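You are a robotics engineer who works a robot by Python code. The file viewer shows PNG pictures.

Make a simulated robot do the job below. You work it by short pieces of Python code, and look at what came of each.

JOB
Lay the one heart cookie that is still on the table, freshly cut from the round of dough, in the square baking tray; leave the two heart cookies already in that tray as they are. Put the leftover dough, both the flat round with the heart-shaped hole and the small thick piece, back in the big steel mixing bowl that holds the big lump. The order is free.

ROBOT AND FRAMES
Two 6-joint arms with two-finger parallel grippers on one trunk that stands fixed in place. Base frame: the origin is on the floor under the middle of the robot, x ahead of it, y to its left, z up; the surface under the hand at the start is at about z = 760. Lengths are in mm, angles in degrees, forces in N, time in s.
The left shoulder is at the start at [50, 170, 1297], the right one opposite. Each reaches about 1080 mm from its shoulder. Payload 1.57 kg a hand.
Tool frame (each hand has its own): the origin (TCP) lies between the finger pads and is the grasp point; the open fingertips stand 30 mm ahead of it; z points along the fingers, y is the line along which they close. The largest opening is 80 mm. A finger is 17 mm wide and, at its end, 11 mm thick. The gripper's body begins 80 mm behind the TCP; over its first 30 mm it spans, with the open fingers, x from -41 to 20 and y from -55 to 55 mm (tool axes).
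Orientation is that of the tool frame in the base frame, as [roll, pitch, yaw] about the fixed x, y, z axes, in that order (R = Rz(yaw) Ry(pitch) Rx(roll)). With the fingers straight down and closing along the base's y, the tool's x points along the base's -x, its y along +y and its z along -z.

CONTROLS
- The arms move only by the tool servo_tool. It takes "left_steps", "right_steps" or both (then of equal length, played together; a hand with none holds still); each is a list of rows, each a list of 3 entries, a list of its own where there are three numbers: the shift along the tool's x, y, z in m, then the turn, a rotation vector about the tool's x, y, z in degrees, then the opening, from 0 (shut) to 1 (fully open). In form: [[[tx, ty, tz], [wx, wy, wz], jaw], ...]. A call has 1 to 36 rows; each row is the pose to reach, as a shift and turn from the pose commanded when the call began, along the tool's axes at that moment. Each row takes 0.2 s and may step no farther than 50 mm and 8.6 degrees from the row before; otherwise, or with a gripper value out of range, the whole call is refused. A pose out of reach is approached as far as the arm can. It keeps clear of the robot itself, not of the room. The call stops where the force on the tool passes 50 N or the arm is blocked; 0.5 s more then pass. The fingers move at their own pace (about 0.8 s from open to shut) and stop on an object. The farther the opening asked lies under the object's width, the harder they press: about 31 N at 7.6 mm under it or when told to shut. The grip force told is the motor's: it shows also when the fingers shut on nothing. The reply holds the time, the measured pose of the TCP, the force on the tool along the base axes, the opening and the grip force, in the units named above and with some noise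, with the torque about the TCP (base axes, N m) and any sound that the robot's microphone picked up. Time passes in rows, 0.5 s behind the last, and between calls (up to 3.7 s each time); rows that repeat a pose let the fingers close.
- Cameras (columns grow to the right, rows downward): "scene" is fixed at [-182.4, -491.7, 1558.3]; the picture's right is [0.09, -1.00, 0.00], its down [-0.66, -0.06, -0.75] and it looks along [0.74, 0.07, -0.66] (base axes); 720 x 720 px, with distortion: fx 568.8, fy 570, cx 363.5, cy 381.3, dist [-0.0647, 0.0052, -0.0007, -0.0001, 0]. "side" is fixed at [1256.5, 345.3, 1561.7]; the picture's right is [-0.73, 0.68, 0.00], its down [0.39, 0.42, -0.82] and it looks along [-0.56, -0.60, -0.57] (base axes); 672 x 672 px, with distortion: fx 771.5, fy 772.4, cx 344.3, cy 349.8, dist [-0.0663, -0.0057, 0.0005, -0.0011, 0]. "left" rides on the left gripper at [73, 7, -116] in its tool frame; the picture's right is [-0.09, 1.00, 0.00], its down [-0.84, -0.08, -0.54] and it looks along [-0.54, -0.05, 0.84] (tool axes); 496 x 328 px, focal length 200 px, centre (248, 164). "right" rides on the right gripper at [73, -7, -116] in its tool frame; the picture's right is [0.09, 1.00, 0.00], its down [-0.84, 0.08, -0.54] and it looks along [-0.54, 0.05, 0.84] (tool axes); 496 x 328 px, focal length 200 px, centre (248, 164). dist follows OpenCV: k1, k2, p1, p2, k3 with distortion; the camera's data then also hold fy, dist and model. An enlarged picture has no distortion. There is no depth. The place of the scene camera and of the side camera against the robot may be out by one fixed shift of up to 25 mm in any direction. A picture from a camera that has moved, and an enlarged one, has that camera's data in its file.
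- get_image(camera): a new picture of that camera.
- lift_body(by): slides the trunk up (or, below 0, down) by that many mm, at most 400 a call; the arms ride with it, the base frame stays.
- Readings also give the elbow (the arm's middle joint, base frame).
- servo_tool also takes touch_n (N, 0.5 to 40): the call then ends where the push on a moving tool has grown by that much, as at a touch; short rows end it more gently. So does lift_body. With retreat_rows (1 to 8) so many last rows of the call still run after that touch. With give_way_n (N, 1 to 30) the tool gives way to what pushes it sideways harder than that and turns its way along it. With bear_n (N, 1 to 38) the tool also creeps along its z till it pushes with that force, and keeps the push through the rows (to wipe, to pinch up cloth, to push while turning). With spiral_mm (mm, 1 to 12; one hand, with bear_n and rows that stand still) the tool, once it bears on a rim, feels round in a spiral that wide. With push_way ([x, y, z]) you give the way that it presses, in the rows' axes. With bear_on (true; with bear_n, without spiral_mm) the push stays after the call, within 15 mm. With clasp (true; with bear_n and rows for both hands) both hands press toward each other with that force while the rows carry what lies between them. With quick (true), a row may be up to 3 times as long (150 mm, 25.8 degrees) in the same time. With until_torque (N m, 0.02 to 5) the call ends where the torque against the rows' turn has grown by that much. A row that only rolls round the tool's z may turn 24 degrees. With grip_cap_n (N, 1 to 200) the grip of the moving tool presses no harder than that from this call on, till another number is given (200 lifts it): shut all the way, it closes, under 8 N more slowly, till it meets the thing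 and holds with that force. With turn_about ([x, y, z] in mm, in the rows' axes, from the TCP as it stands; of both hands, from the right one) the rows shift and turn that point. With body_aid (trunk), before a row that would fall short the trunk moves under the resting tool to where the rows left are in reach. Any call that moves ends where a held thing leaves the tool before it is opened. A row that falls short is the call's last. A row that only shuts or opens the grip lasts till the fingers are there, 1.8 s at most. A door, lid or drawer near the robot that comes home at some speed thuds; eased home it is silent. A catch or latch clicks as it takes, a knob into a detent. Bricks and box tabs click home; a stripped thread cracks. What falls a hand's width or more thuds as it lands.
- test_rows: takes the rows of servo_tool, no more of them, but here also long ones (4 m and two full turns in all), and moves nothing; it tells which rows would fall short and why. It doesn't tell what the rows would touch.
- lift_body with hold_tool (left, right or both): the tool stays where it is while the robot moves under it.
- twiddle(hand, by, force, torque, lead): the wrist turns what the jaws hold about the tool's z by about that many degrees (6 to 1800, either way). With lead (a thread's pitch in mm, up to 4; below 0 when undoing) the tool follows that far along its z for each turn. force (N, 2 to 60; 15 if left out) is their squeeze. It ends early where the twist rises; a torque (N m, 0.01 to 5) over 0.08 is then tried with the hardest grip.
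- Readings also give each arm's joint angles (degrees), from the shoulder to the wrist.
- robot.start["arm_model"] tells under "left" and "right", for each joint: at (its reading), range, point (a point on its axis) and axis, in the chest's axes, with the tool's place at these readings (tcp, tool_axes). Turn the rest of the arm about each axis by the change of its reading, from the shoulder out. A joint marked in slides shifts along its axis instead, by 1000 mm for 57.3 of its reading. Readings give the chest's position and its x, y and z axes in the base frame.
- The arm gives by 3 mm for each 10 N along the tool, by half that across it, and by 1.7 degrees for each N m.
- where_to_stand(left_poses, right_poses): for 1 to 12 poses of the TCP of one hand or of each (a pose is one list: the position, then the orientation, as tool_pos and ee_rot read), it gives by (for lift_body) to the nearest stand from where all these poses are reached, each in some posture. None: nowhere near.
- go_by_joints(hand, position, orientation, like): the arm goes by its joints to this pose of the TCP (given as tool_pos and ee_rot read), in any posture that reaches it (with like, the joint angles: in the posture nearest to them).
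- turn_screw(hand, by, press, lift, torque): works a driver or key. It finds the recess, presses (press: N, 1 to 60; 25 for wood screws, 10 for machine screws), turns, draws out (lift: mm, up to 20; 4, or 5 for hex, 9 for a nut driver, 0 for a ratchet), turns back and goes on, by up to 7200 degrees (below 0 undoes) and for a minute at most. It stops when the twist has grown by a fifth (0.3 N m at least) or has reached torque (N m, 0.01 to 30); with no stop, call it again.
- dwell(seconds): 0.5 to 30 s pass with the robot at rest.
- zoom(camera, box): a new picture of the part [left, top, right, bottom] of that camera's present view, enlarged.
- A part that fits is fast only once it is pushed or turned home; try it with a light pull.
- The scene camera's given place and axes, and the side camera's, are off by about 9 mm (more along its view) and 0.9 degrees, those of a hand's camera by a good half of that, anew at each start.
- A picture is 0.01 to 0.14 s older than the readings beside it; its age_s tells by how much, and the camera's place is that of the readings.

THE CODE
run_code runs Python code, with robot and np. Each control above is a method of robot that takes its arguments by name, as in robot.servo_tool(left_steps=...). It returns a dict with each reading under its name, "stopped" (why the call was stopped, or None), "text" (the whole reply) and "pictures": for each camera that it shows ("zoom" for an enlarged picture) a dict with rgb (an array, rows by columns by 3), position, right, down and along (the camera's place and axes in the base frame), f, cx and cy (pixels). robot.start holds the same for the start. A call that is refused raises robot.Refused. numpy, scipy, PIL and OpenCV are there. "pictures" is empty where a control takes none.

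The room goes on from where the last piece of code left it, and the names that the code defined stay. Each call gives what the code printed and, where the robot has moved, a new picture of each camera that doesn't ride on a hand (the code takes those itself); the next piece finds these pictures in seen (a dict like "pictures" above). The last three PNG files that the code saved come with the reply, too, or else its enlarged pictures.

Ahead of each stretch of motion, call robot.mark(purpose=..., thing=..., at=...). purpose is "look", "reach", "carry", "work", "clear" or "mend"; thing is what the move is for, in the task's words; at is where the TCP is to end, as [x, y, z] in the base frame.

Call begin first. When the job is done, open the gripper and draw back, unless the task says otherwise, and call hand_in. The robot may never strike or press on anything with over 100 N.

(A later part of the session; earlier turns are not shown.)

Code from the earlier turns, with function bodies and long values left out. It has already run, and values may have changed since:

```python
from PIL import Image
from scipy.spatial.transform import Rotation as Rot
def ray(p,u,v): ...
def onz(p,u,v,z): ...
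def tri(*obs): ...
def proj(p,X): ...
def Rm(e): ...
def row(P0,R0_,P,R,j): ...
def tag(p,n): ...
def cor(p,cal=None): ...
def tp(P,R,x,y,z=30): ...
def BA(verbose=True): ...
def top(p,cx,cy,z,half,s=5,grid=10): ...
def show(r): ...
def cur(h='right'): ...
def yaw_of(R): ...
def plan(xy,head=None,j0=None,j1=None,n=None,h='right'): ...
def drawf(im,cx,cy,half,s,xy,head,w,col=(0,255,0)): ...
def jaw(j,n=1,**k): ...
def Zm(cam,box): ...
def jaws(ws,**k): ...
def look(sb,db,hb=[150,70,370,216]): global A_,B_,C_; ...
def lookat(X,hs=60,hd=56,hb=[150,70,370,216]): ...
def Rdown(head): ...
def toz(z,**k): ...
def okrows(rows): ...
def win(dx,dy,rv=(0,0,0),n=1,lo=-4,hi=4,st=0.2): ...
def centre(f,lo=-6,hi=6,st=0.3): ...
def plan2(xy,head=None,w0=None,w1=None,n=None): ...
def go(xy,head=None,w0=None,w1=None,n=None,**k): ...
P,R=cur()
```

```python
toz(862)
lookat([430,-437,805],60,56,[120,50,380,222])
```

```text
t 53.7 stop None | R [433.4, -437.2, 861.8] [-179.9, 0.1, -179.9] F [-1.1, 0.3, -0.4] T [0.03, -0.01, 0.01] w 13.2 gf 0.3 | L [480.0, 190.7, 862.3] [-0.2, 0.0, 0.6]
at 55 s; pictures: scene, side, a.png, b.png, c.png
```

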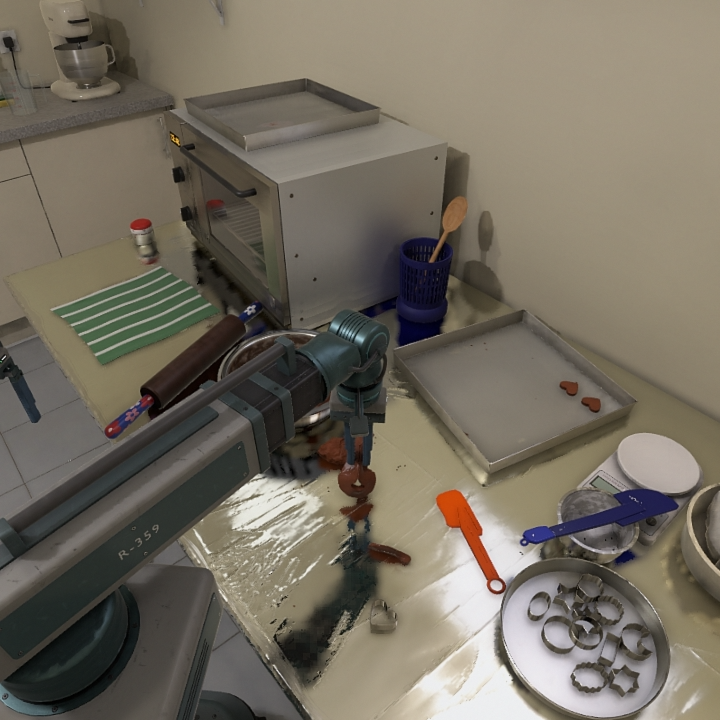

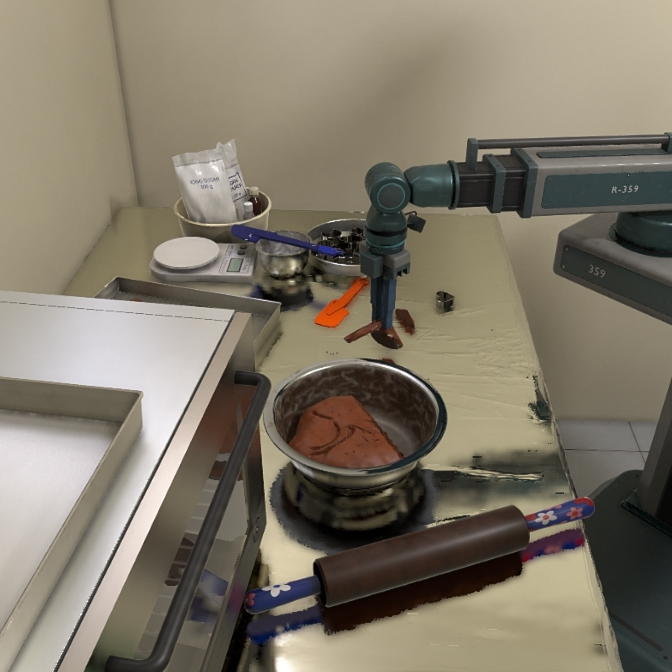

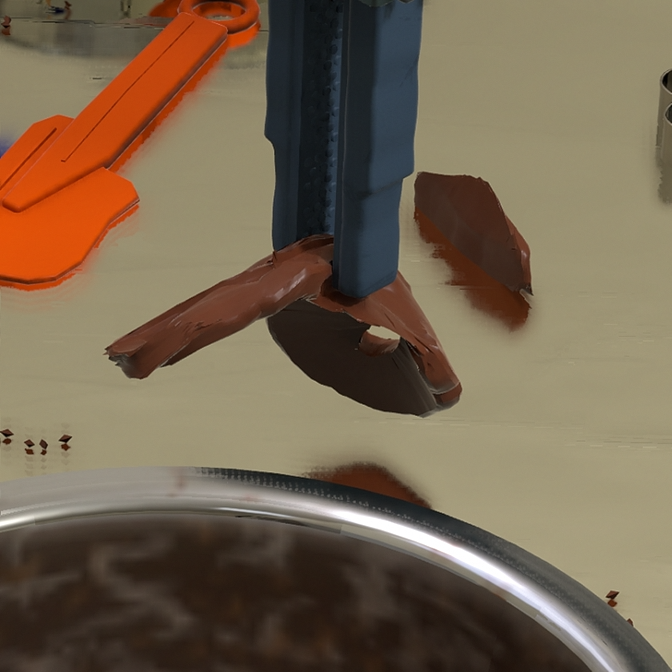

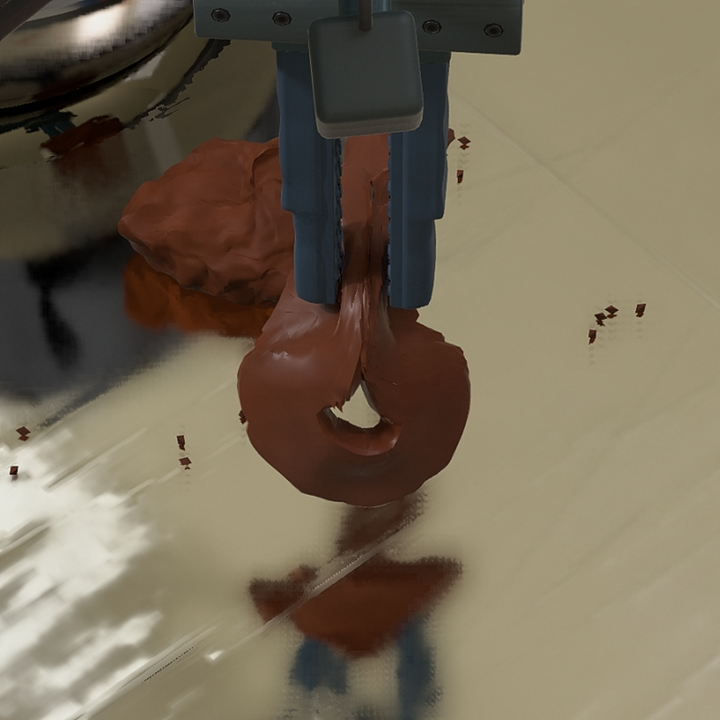

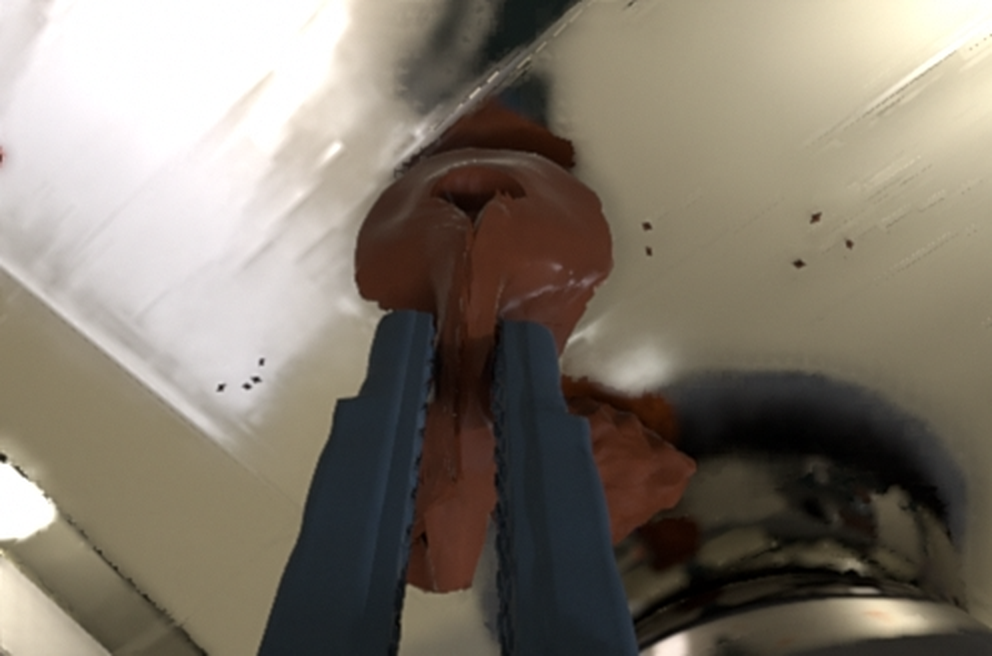

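```python
robot.mark(purpose='carry',thing='flat round of dough, to the steel mixing bowl',at=[600,-257,850])
r=toz(940)
if r['stopped'] is None:
    go([600,-257],None,10,10,8)
P,R=cur()
lookat(P-[0,0,80],80,105,[100,30,400,228])
```

```text
t 55.9 stop None | R [433.6, -436.9, 941.5] [-179.9, 0.0, -179.9] F [0.2, -0.3, 0.2] T [-0.01, -0.01, 0.01] w 13.2 gf 0.4 | L [478.7, 190.0, 940.7] [-0.4, -0.6, 0.5]
band (-2.7, 3.0) (-2.7, 1.5)
t 57.9 stop None | R [602.2, -256.2, 942.2] [-180.0, -0.2, -179.9] F [1.2, -0.8, -0.2] T [0.0, 0.01, -0.02] w 10.3 gf 0.0 | L [478.8, 190.3, 940.4] [-0.9, 0.2, 0.1]
at 58 s; pictures: scene, side, a.png, b.png, c.png
```

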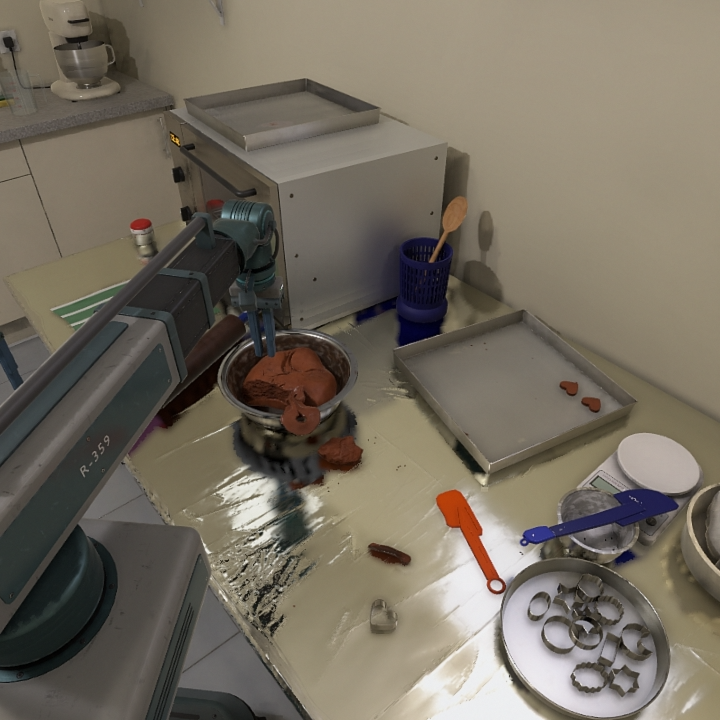

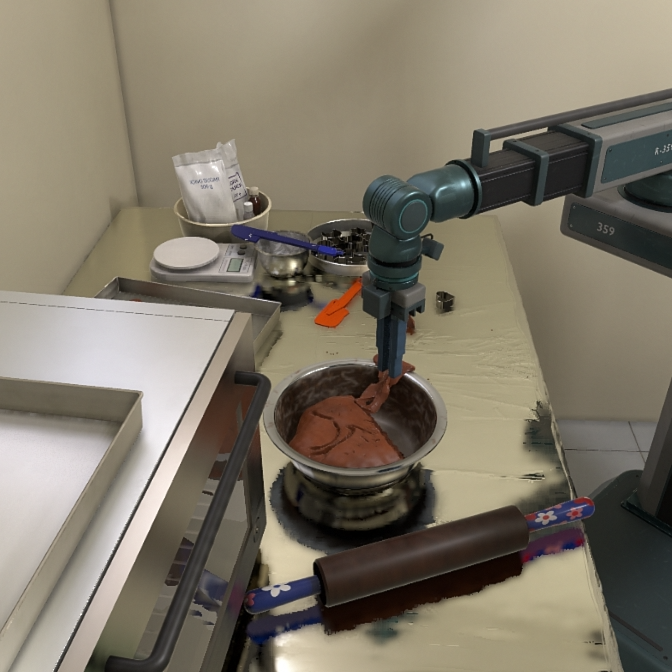

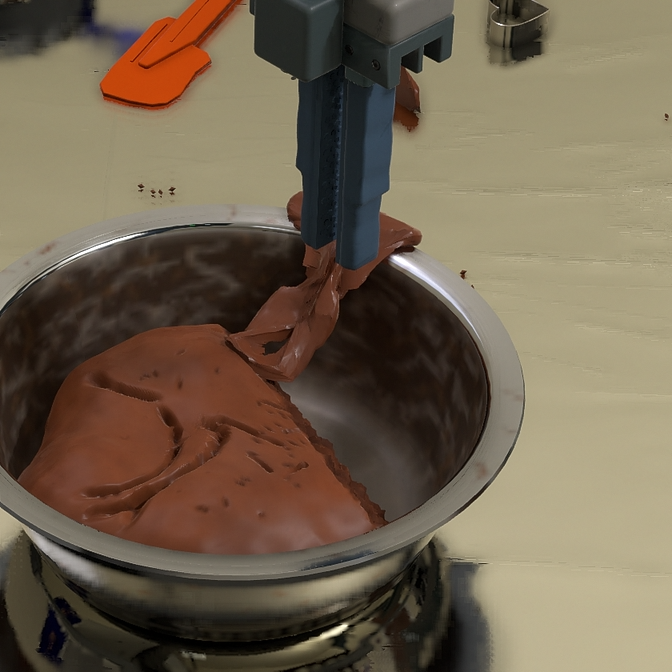

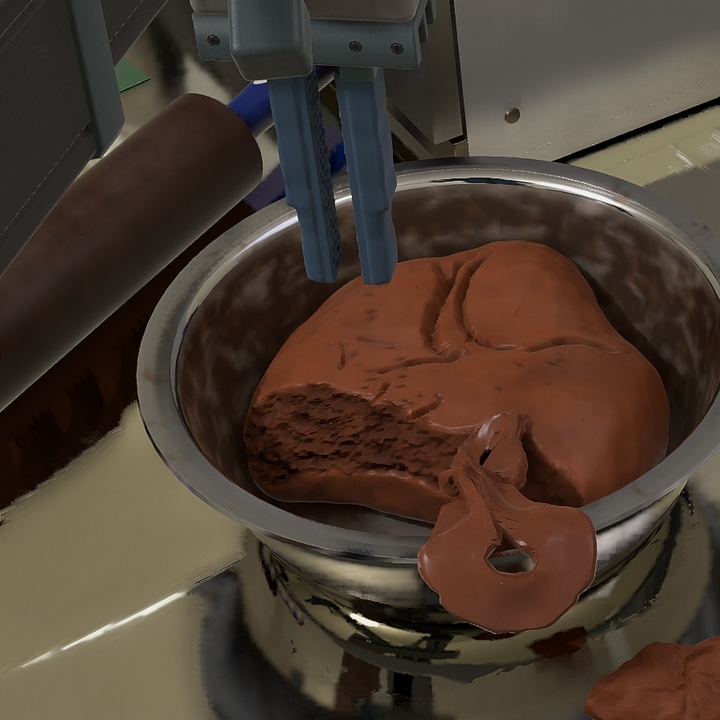

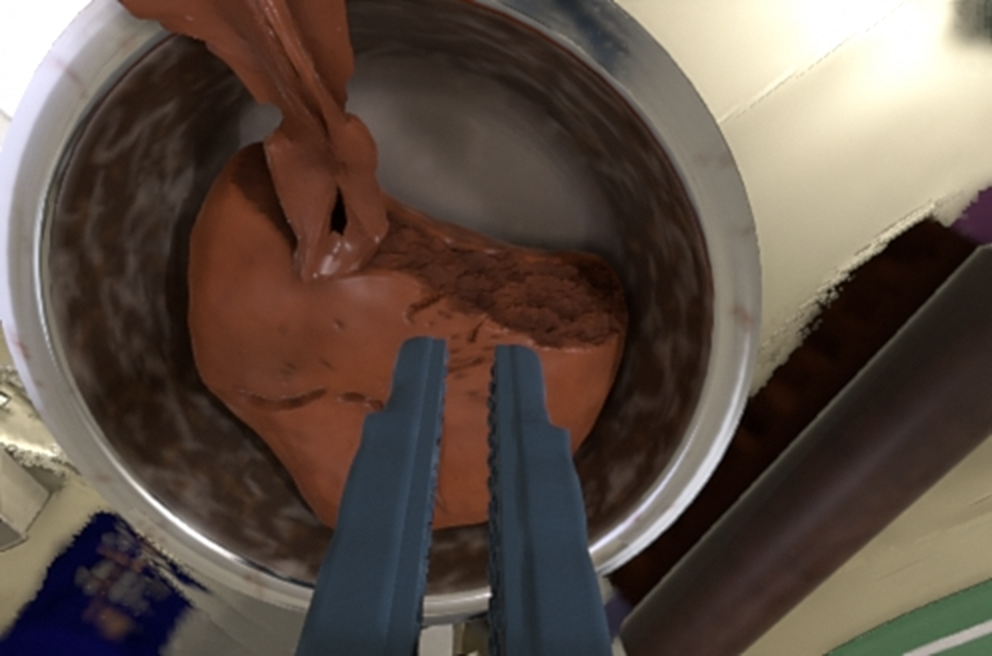

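```python
lookat([550,-325,840],50,70,[100,0,340,160])
Cfull=tag(robot.get_image(camera='right')['pictures']['right'],'right')
Image.fromarray(np.hstack([top(p,560,-315,845,85,3.5) for p in (Cfull,B_,A_)])).save('c.png')
```

```text
at 58 s; pictures: a.png, b.png, c.png
```

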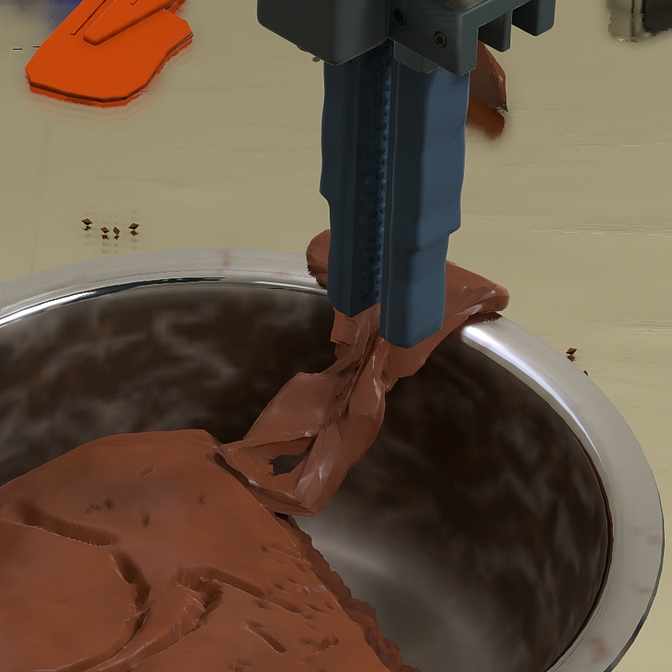

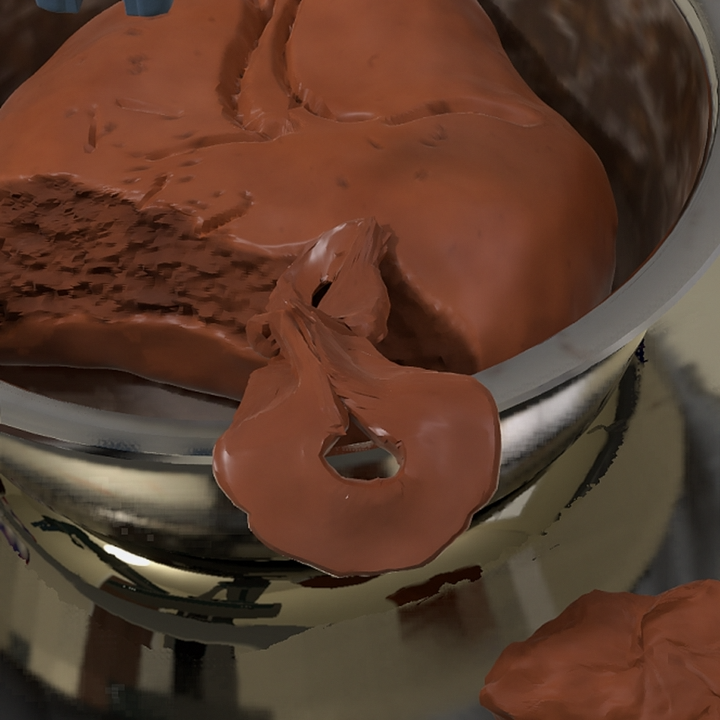

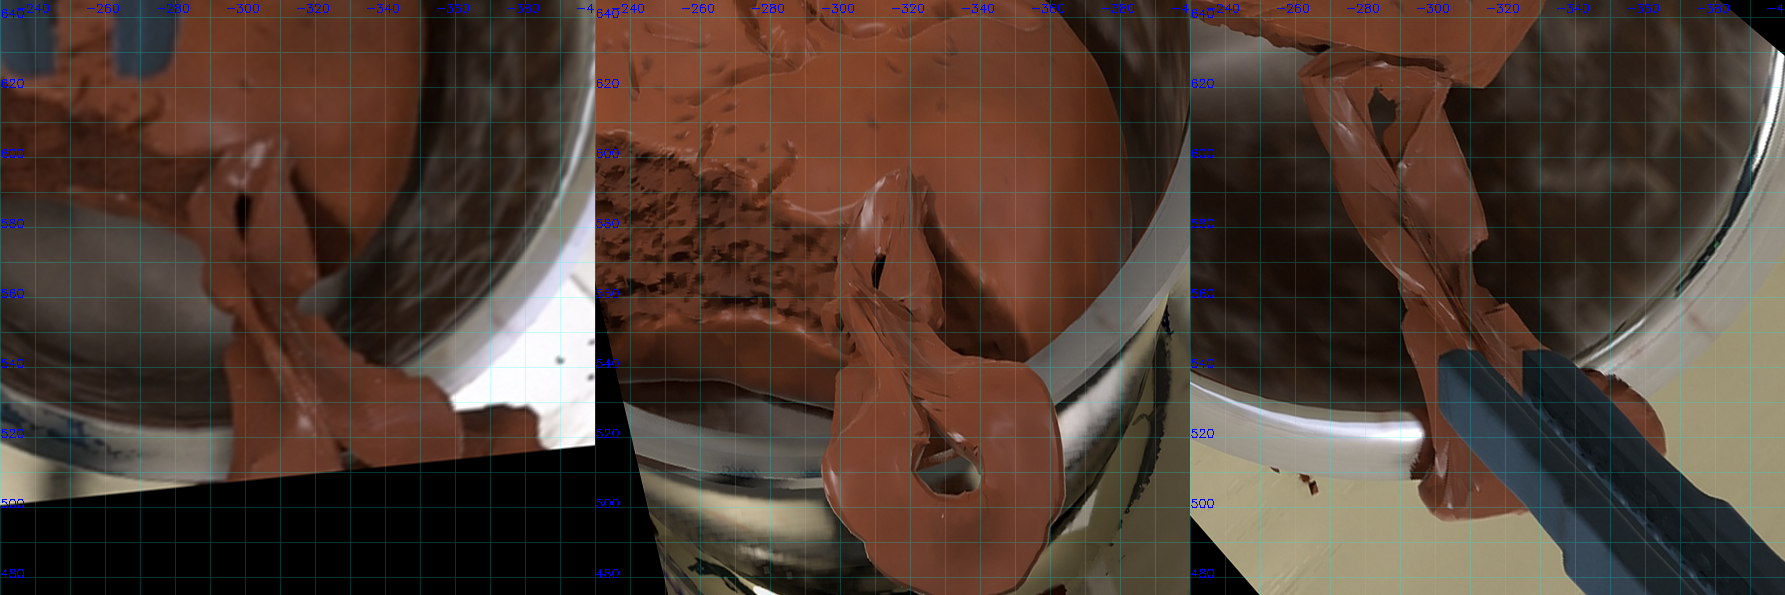

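```python
robot.mark(purpose='mend',thing='flat round of dough, lying on the rim of the bowl',at=[522,-329,876])
go([522,-329],108,10,80,7)
toz(890)
lookat([530,-325,850],50,70,[120,50,380,222])
P,R=cur()
Image.fromarray(np.hstack([drawf(top(p,540,-320,848,80,4),540,-320,80,4,P,yaw_of(R),81) for p in (C_,B_)])).save('b.png')
```

```text
band (-1.8, 3.9) (-0.9, 3.9)
t 59.7 stop None | R [520.9, -330.0, 941.3] [-179.9, 0.0, -162.0] F [-1.0, 1.0, 0.2] T [-0.01, 0.0, 0.0] w 80.2 gf 0.0 | L [478.7, 190.1, 940.5] [0.2, 0.2, -0.7]
t 60.9 stop None | R [521.8, -329.5, 889.6] [-179.8, 0.0, -162.0] F [-0.1, 0.6, -0.2] T [0.0, -0.02, 0.01] w 80.2 gf 0.0 | L [479.2, 190.4, 889.8] [-0.5, -0.1, 0.0]
at 61 s; pictures: scene, side, a.png, c.png, b.png
```

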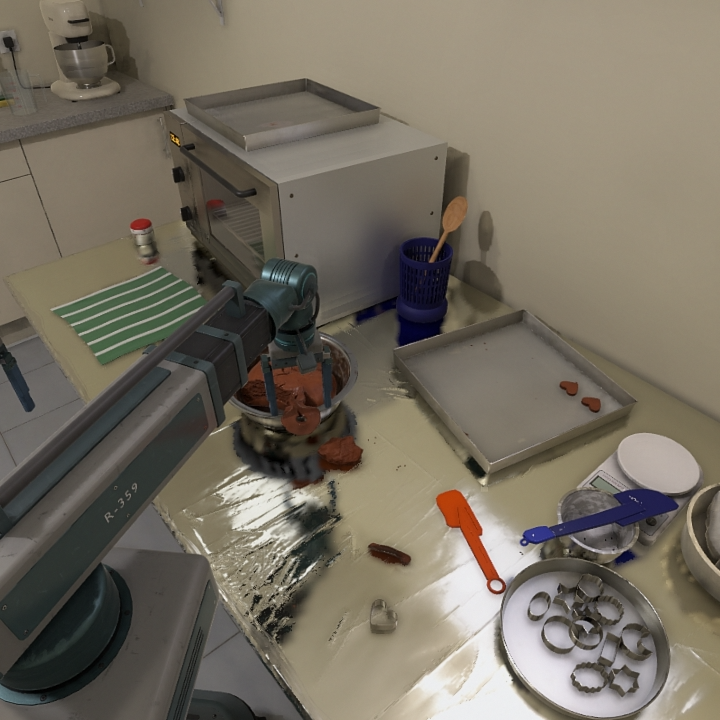

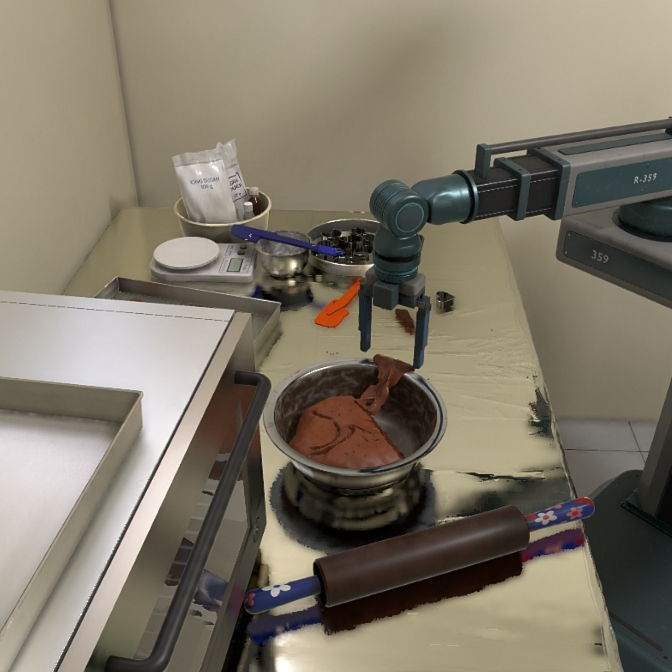

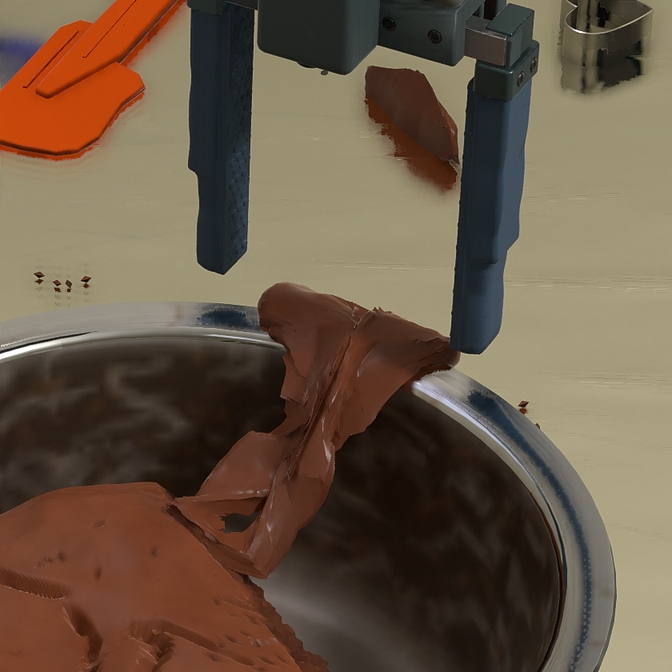

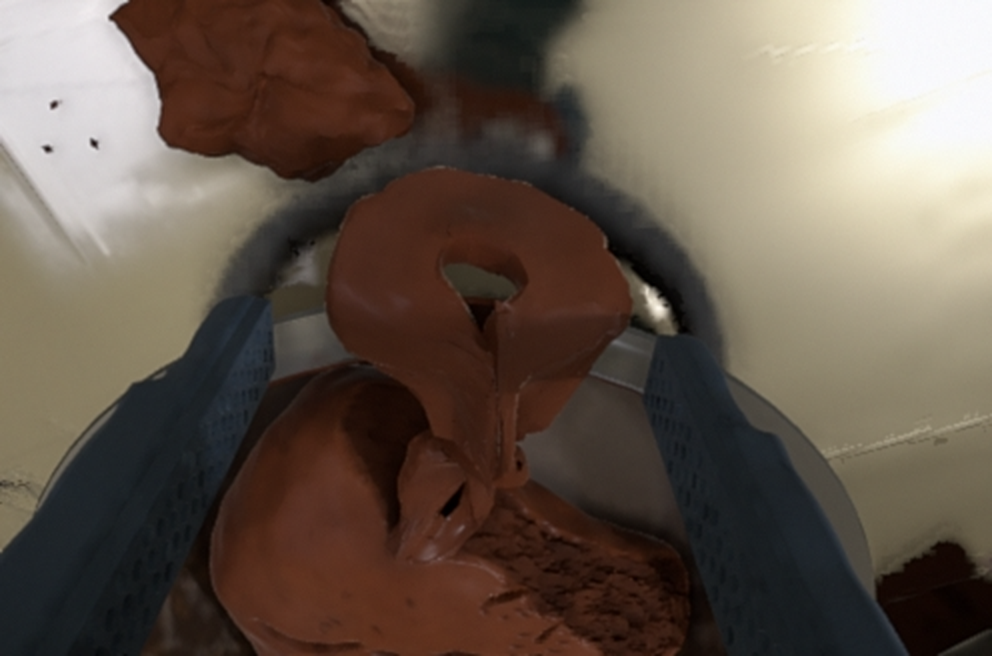

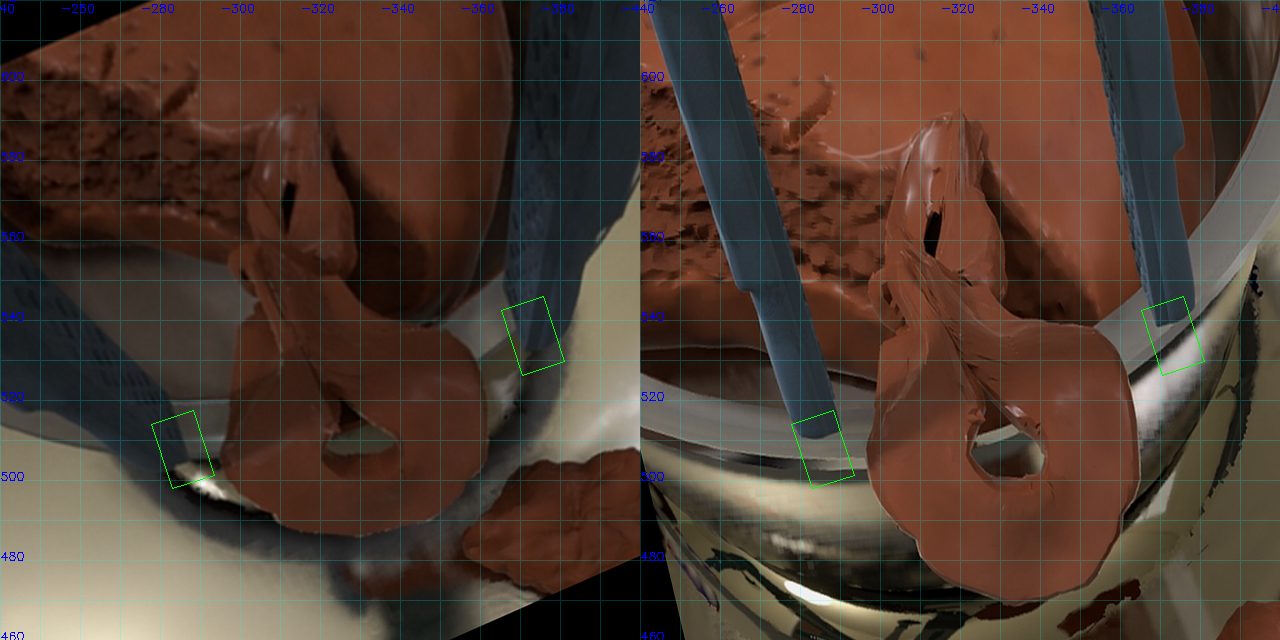

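```python
r=toz(876,touch_n=4)
jaws([50,26])
lookat([530,-325,850],50,70,[120,50,380,222])
```

```text
t 62.3 stop None | R [520.1, -329.4, 876.6] [-179.9, 0.0, -162.0] F [-0.6, 0.4, 0.1] T [0.04, -0.02, 0.0] w 80.2 gf 0.0 | L [479.2, 189.4, 877.1] [0.4, -0.1, 0.4]
t 66.4 stop None | R [521.3, -330.2, 876.8] [179.8, -0.3, -161.7] F [0.5, -0.6, 1.1] T [0.0, 0.04, 0.03] w 26.1 gf 1.0 | L [480.1, 190.0, 875.9] [0.5, 0.7, 0.5]
at 66 s; pictures: scene, side, a.png, b.png, c.png
```

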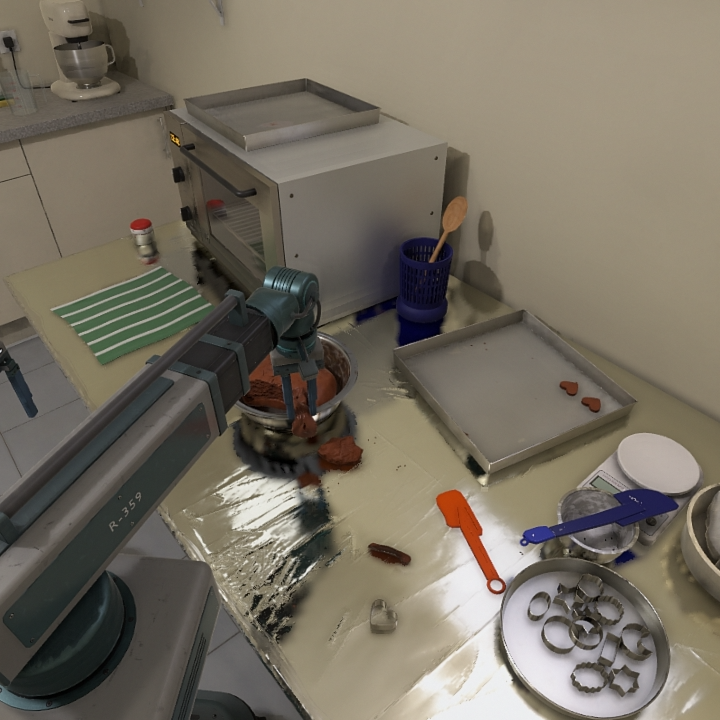

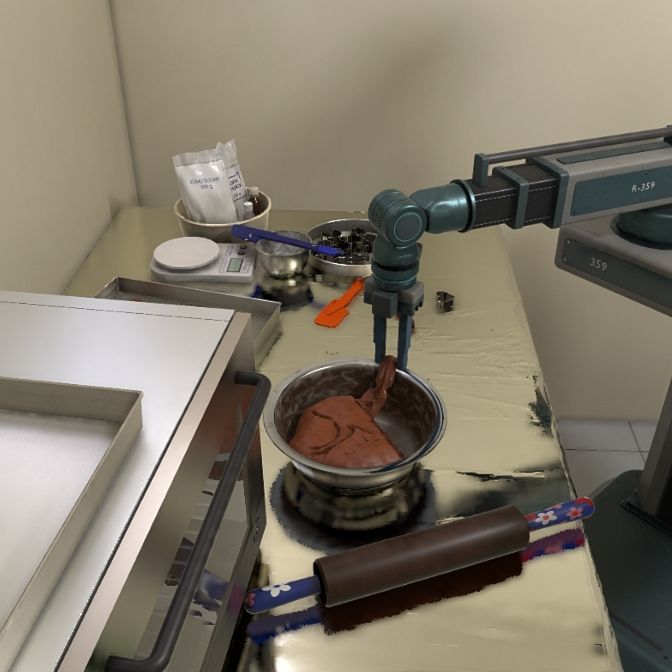

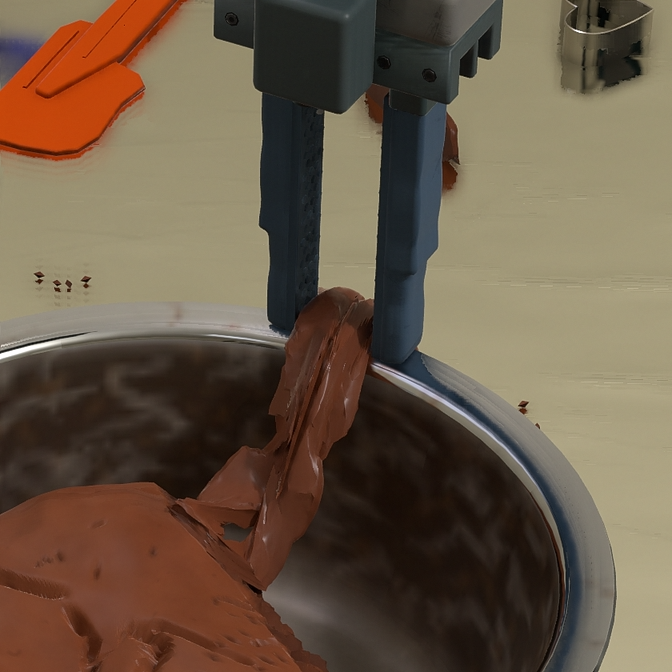

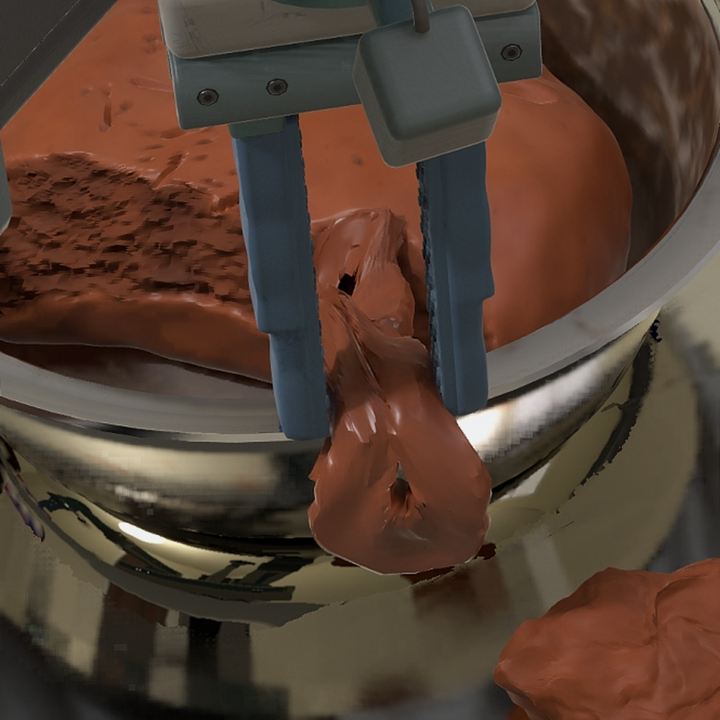

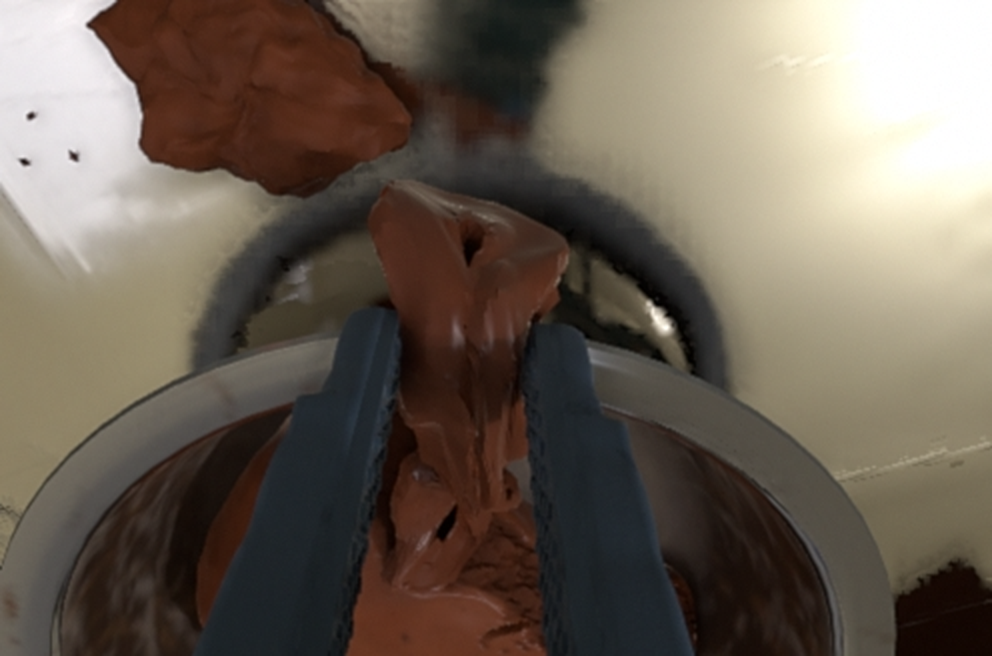

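```python
jaws([16])
robot.mark(purpose='carry',thing='flat round of dough, into the steel mixing bowl',at=[586,-296,865])
toz(892)
go([586,-296],None,16,16,5)
lookat([570,-305,840],55,75,[120,30,380,202])
```

```text
t 67.4 stop None | R [521.4, -330.0, 875.8] [179.8, -0.2, -161.7] F [-0.2, -0.9, 0.3] T [0.02, 0.04, -0.01] w 16.5 gf 1.4 | L [480.2, 190.0, 875.8] [0.1, -0.5, -0.6]
t 68.2 stop None | R [520.6, -330.3, 892.3] [179.8, -0.2, -161.7] F [0.1, 0.3, 0.3] T [0.04, -0.03, 0.02] w 16.1 gf 1.0 | L [480.1, 189.7, 892.1] [-0.9, 0.2, -0.5]
band (-2.7, 3.0) (-2.7, 1.8)
t 69.5 stop None | R [587.3, -296.0, 893.0] [179.8, -0.2, -161.7] F [-0.1, 0.2, -0.2] T [0.0, 0.0, 0.01] w 16.0 gf 0.2 | L [479.2, 189.9, 892.7] [0.9, 0.4, 0.5]
at 70 s; pictures: scene, side, a.png, b.png, c.png
```

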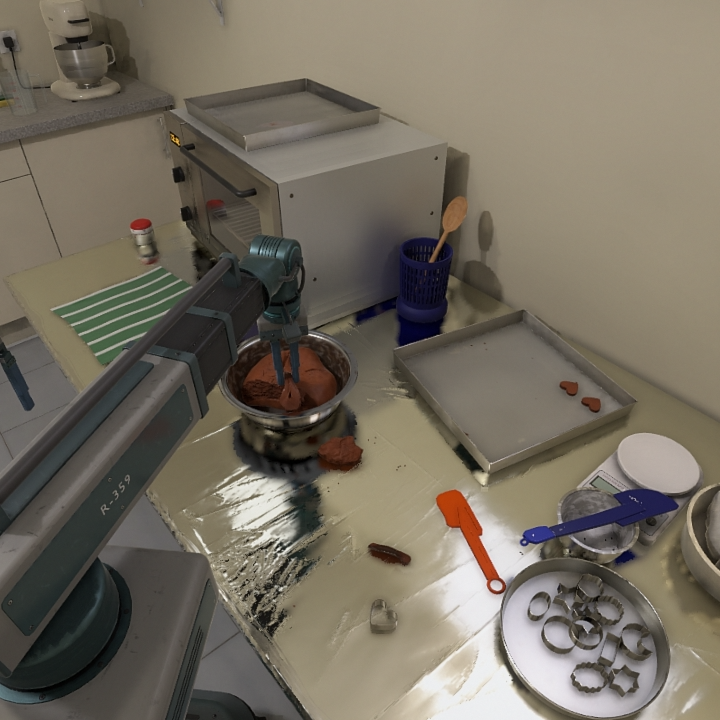

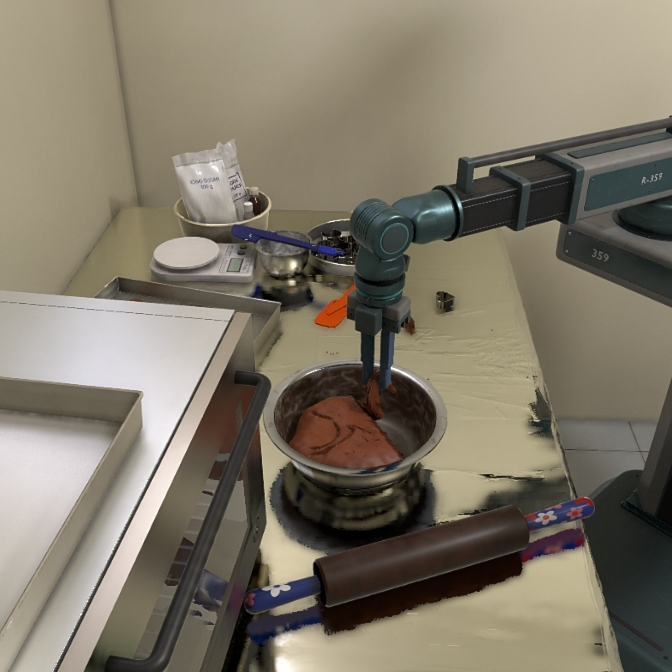

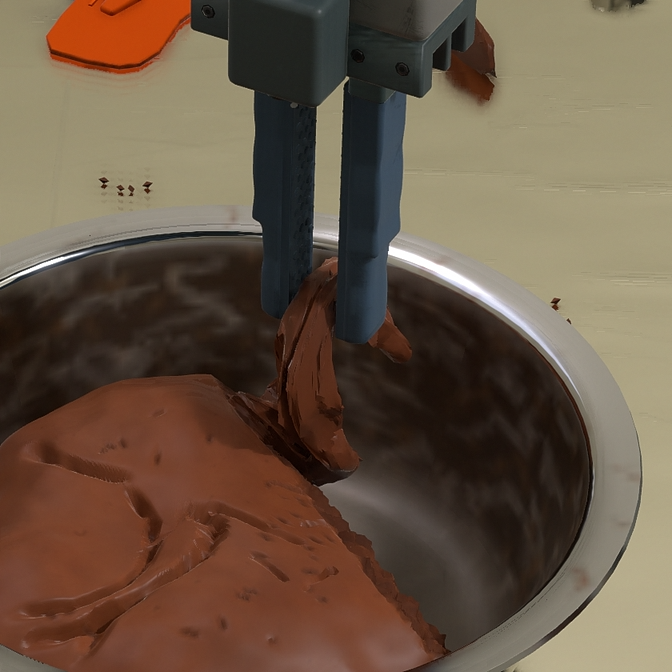

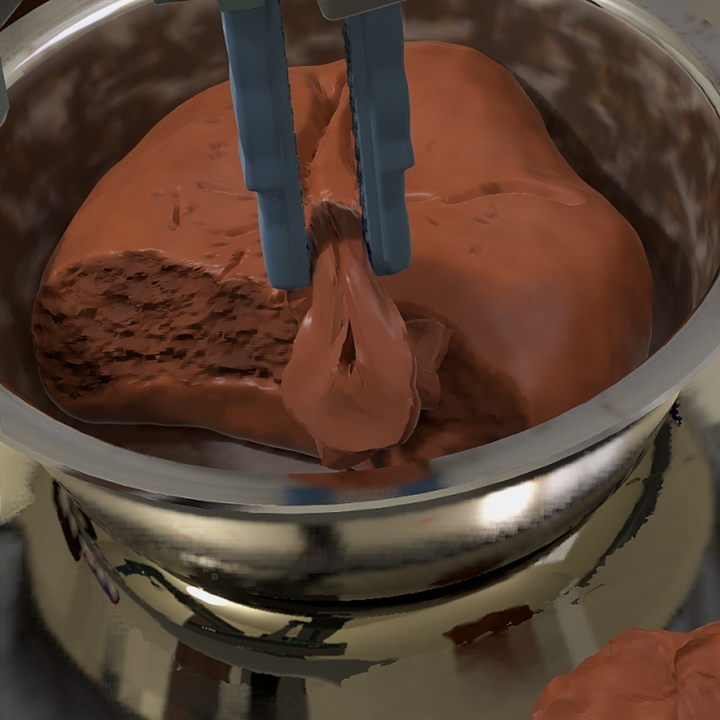

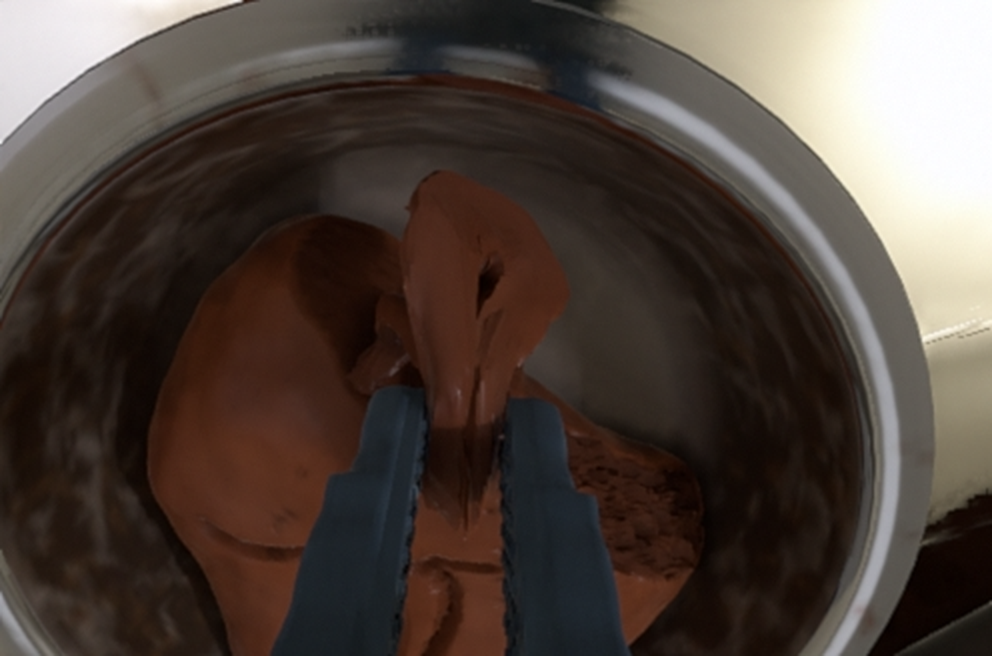

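```python
robot.mark(purpose='carry',thing='flat round of dough, into the steel mixing bowl',at=[587,-296,850])
toz(850)
robot.mark(purpose='clear',thing='flat round of dough in the bowl',at=[587,-296,892])
jaws([40],grip_cap_n=12)
toz(892)
lookat([570,-305,830],55,75,[80,0,416,222])
```

```text
t 70.7 stop None | R [588.1, -296.8, 850.0] [179.8, -0.2, -161.7] F [-0.2, 1.1, 0.6] T [0.0, 0.02, -0.03] w 16.0 gf 0.4 | L [480.5, 191.9, 849.5] [-0.6, 0.1, -0.3]
t 71.7 stop None | R [589.0, -296.8, 848.9] [179.7, -0.2, -161.7] F [-0.8, 0.1, 0.2] T [-0.02, -0.03, -0.02] w 39.8 gf 0.0 | L [480.5, 191.9, 849.5] [-0.8, 0.7, -0.7]
t 72.6 stop None | R [587.5, -296.0, 892.2] [179.8, -0.2, -161.7] F [-0.5, -0.4, 0.1] T [0.01, 0.0, 0.01] w 39.9 gf 0.1 | L [479.7, 191.0, 893.3] [0.6, 0.4, 0.2]
at 73 s; pictures: scene, side, a.png, b.png, c.png
```

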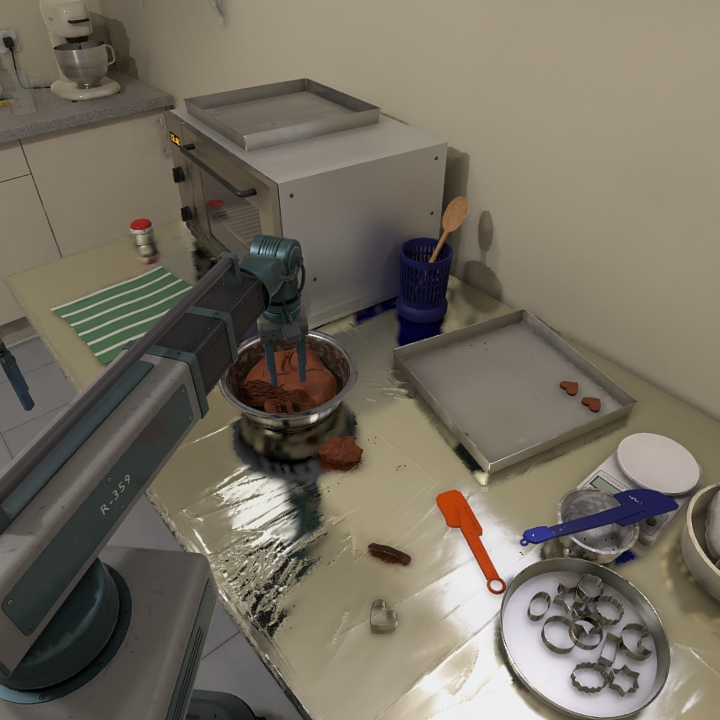

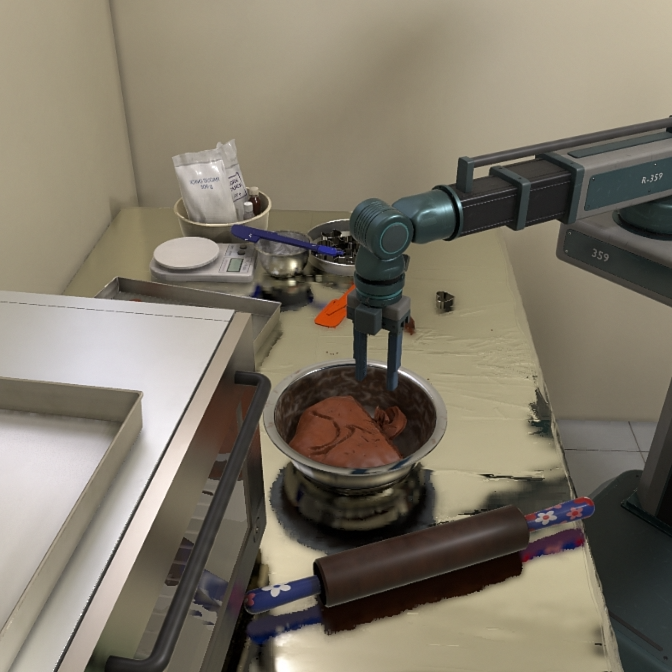

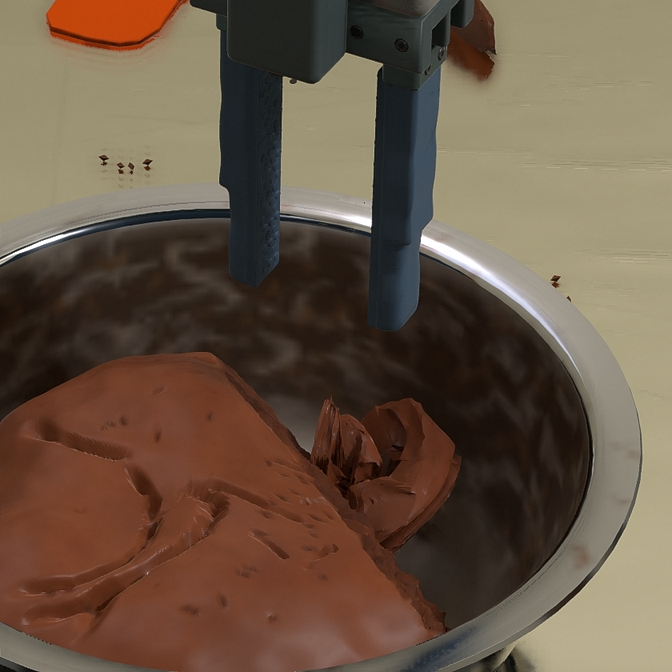

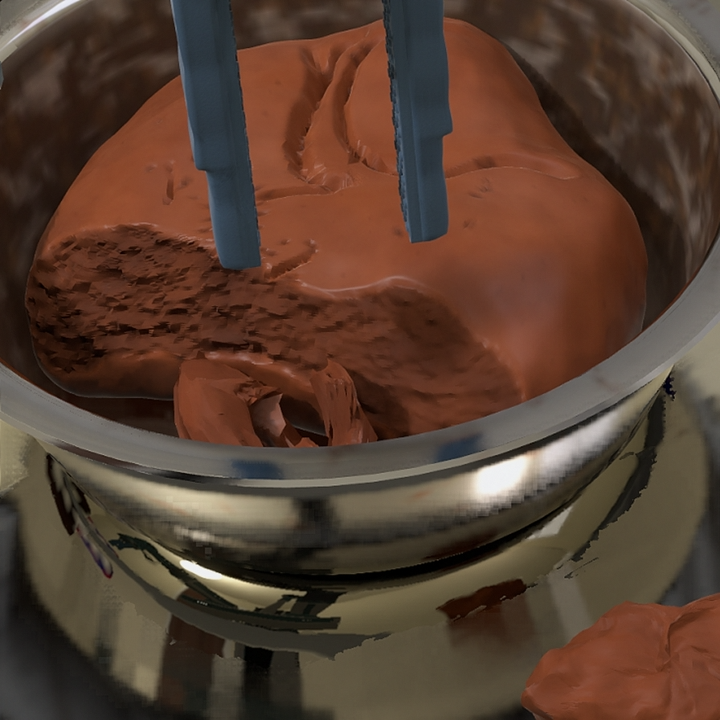

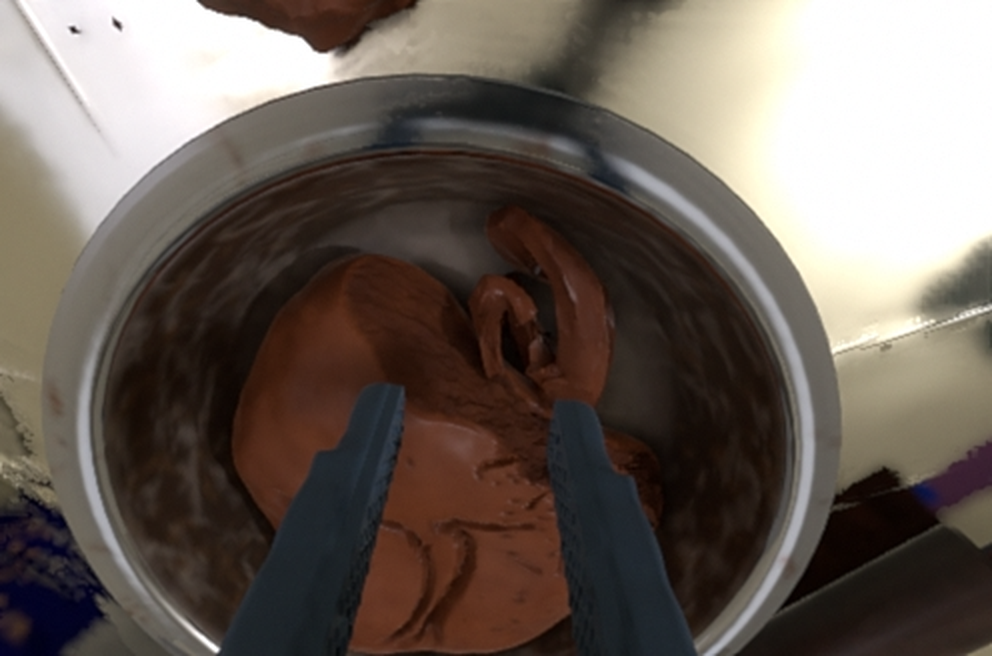

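```python
robot.mark(purpose='reach',thing='small thick piece of dough',at=[505,-403,792])
go([505,-403],166,40,70)
lookat([505,-403,800],55,75,[120,30,380,202])
P,R=cur()
Image.fromarray(np.hstack([drawf(top(C_,520,-390,z,80,4),520,-390,80,4,P,yaw_of(R),70) for z in (772,844)])).save('b.png')
```

```text
band (-2.7, 3.0) (-1.5, 3.0)
t 75.3 stop None | R [505.1, -402.0, 891.8] [-179.9, 0.1, -104.1] F [-0.1, -0.2, 0.8] T [0.01, -0.02, -0.02] w 69.0 gf 0.2 | L [479.6, 190.1, 891.7] [-0.2, 0.2, -0.2]
at 75 s; pictures: scene, side, a.png, c.png, b.png
```

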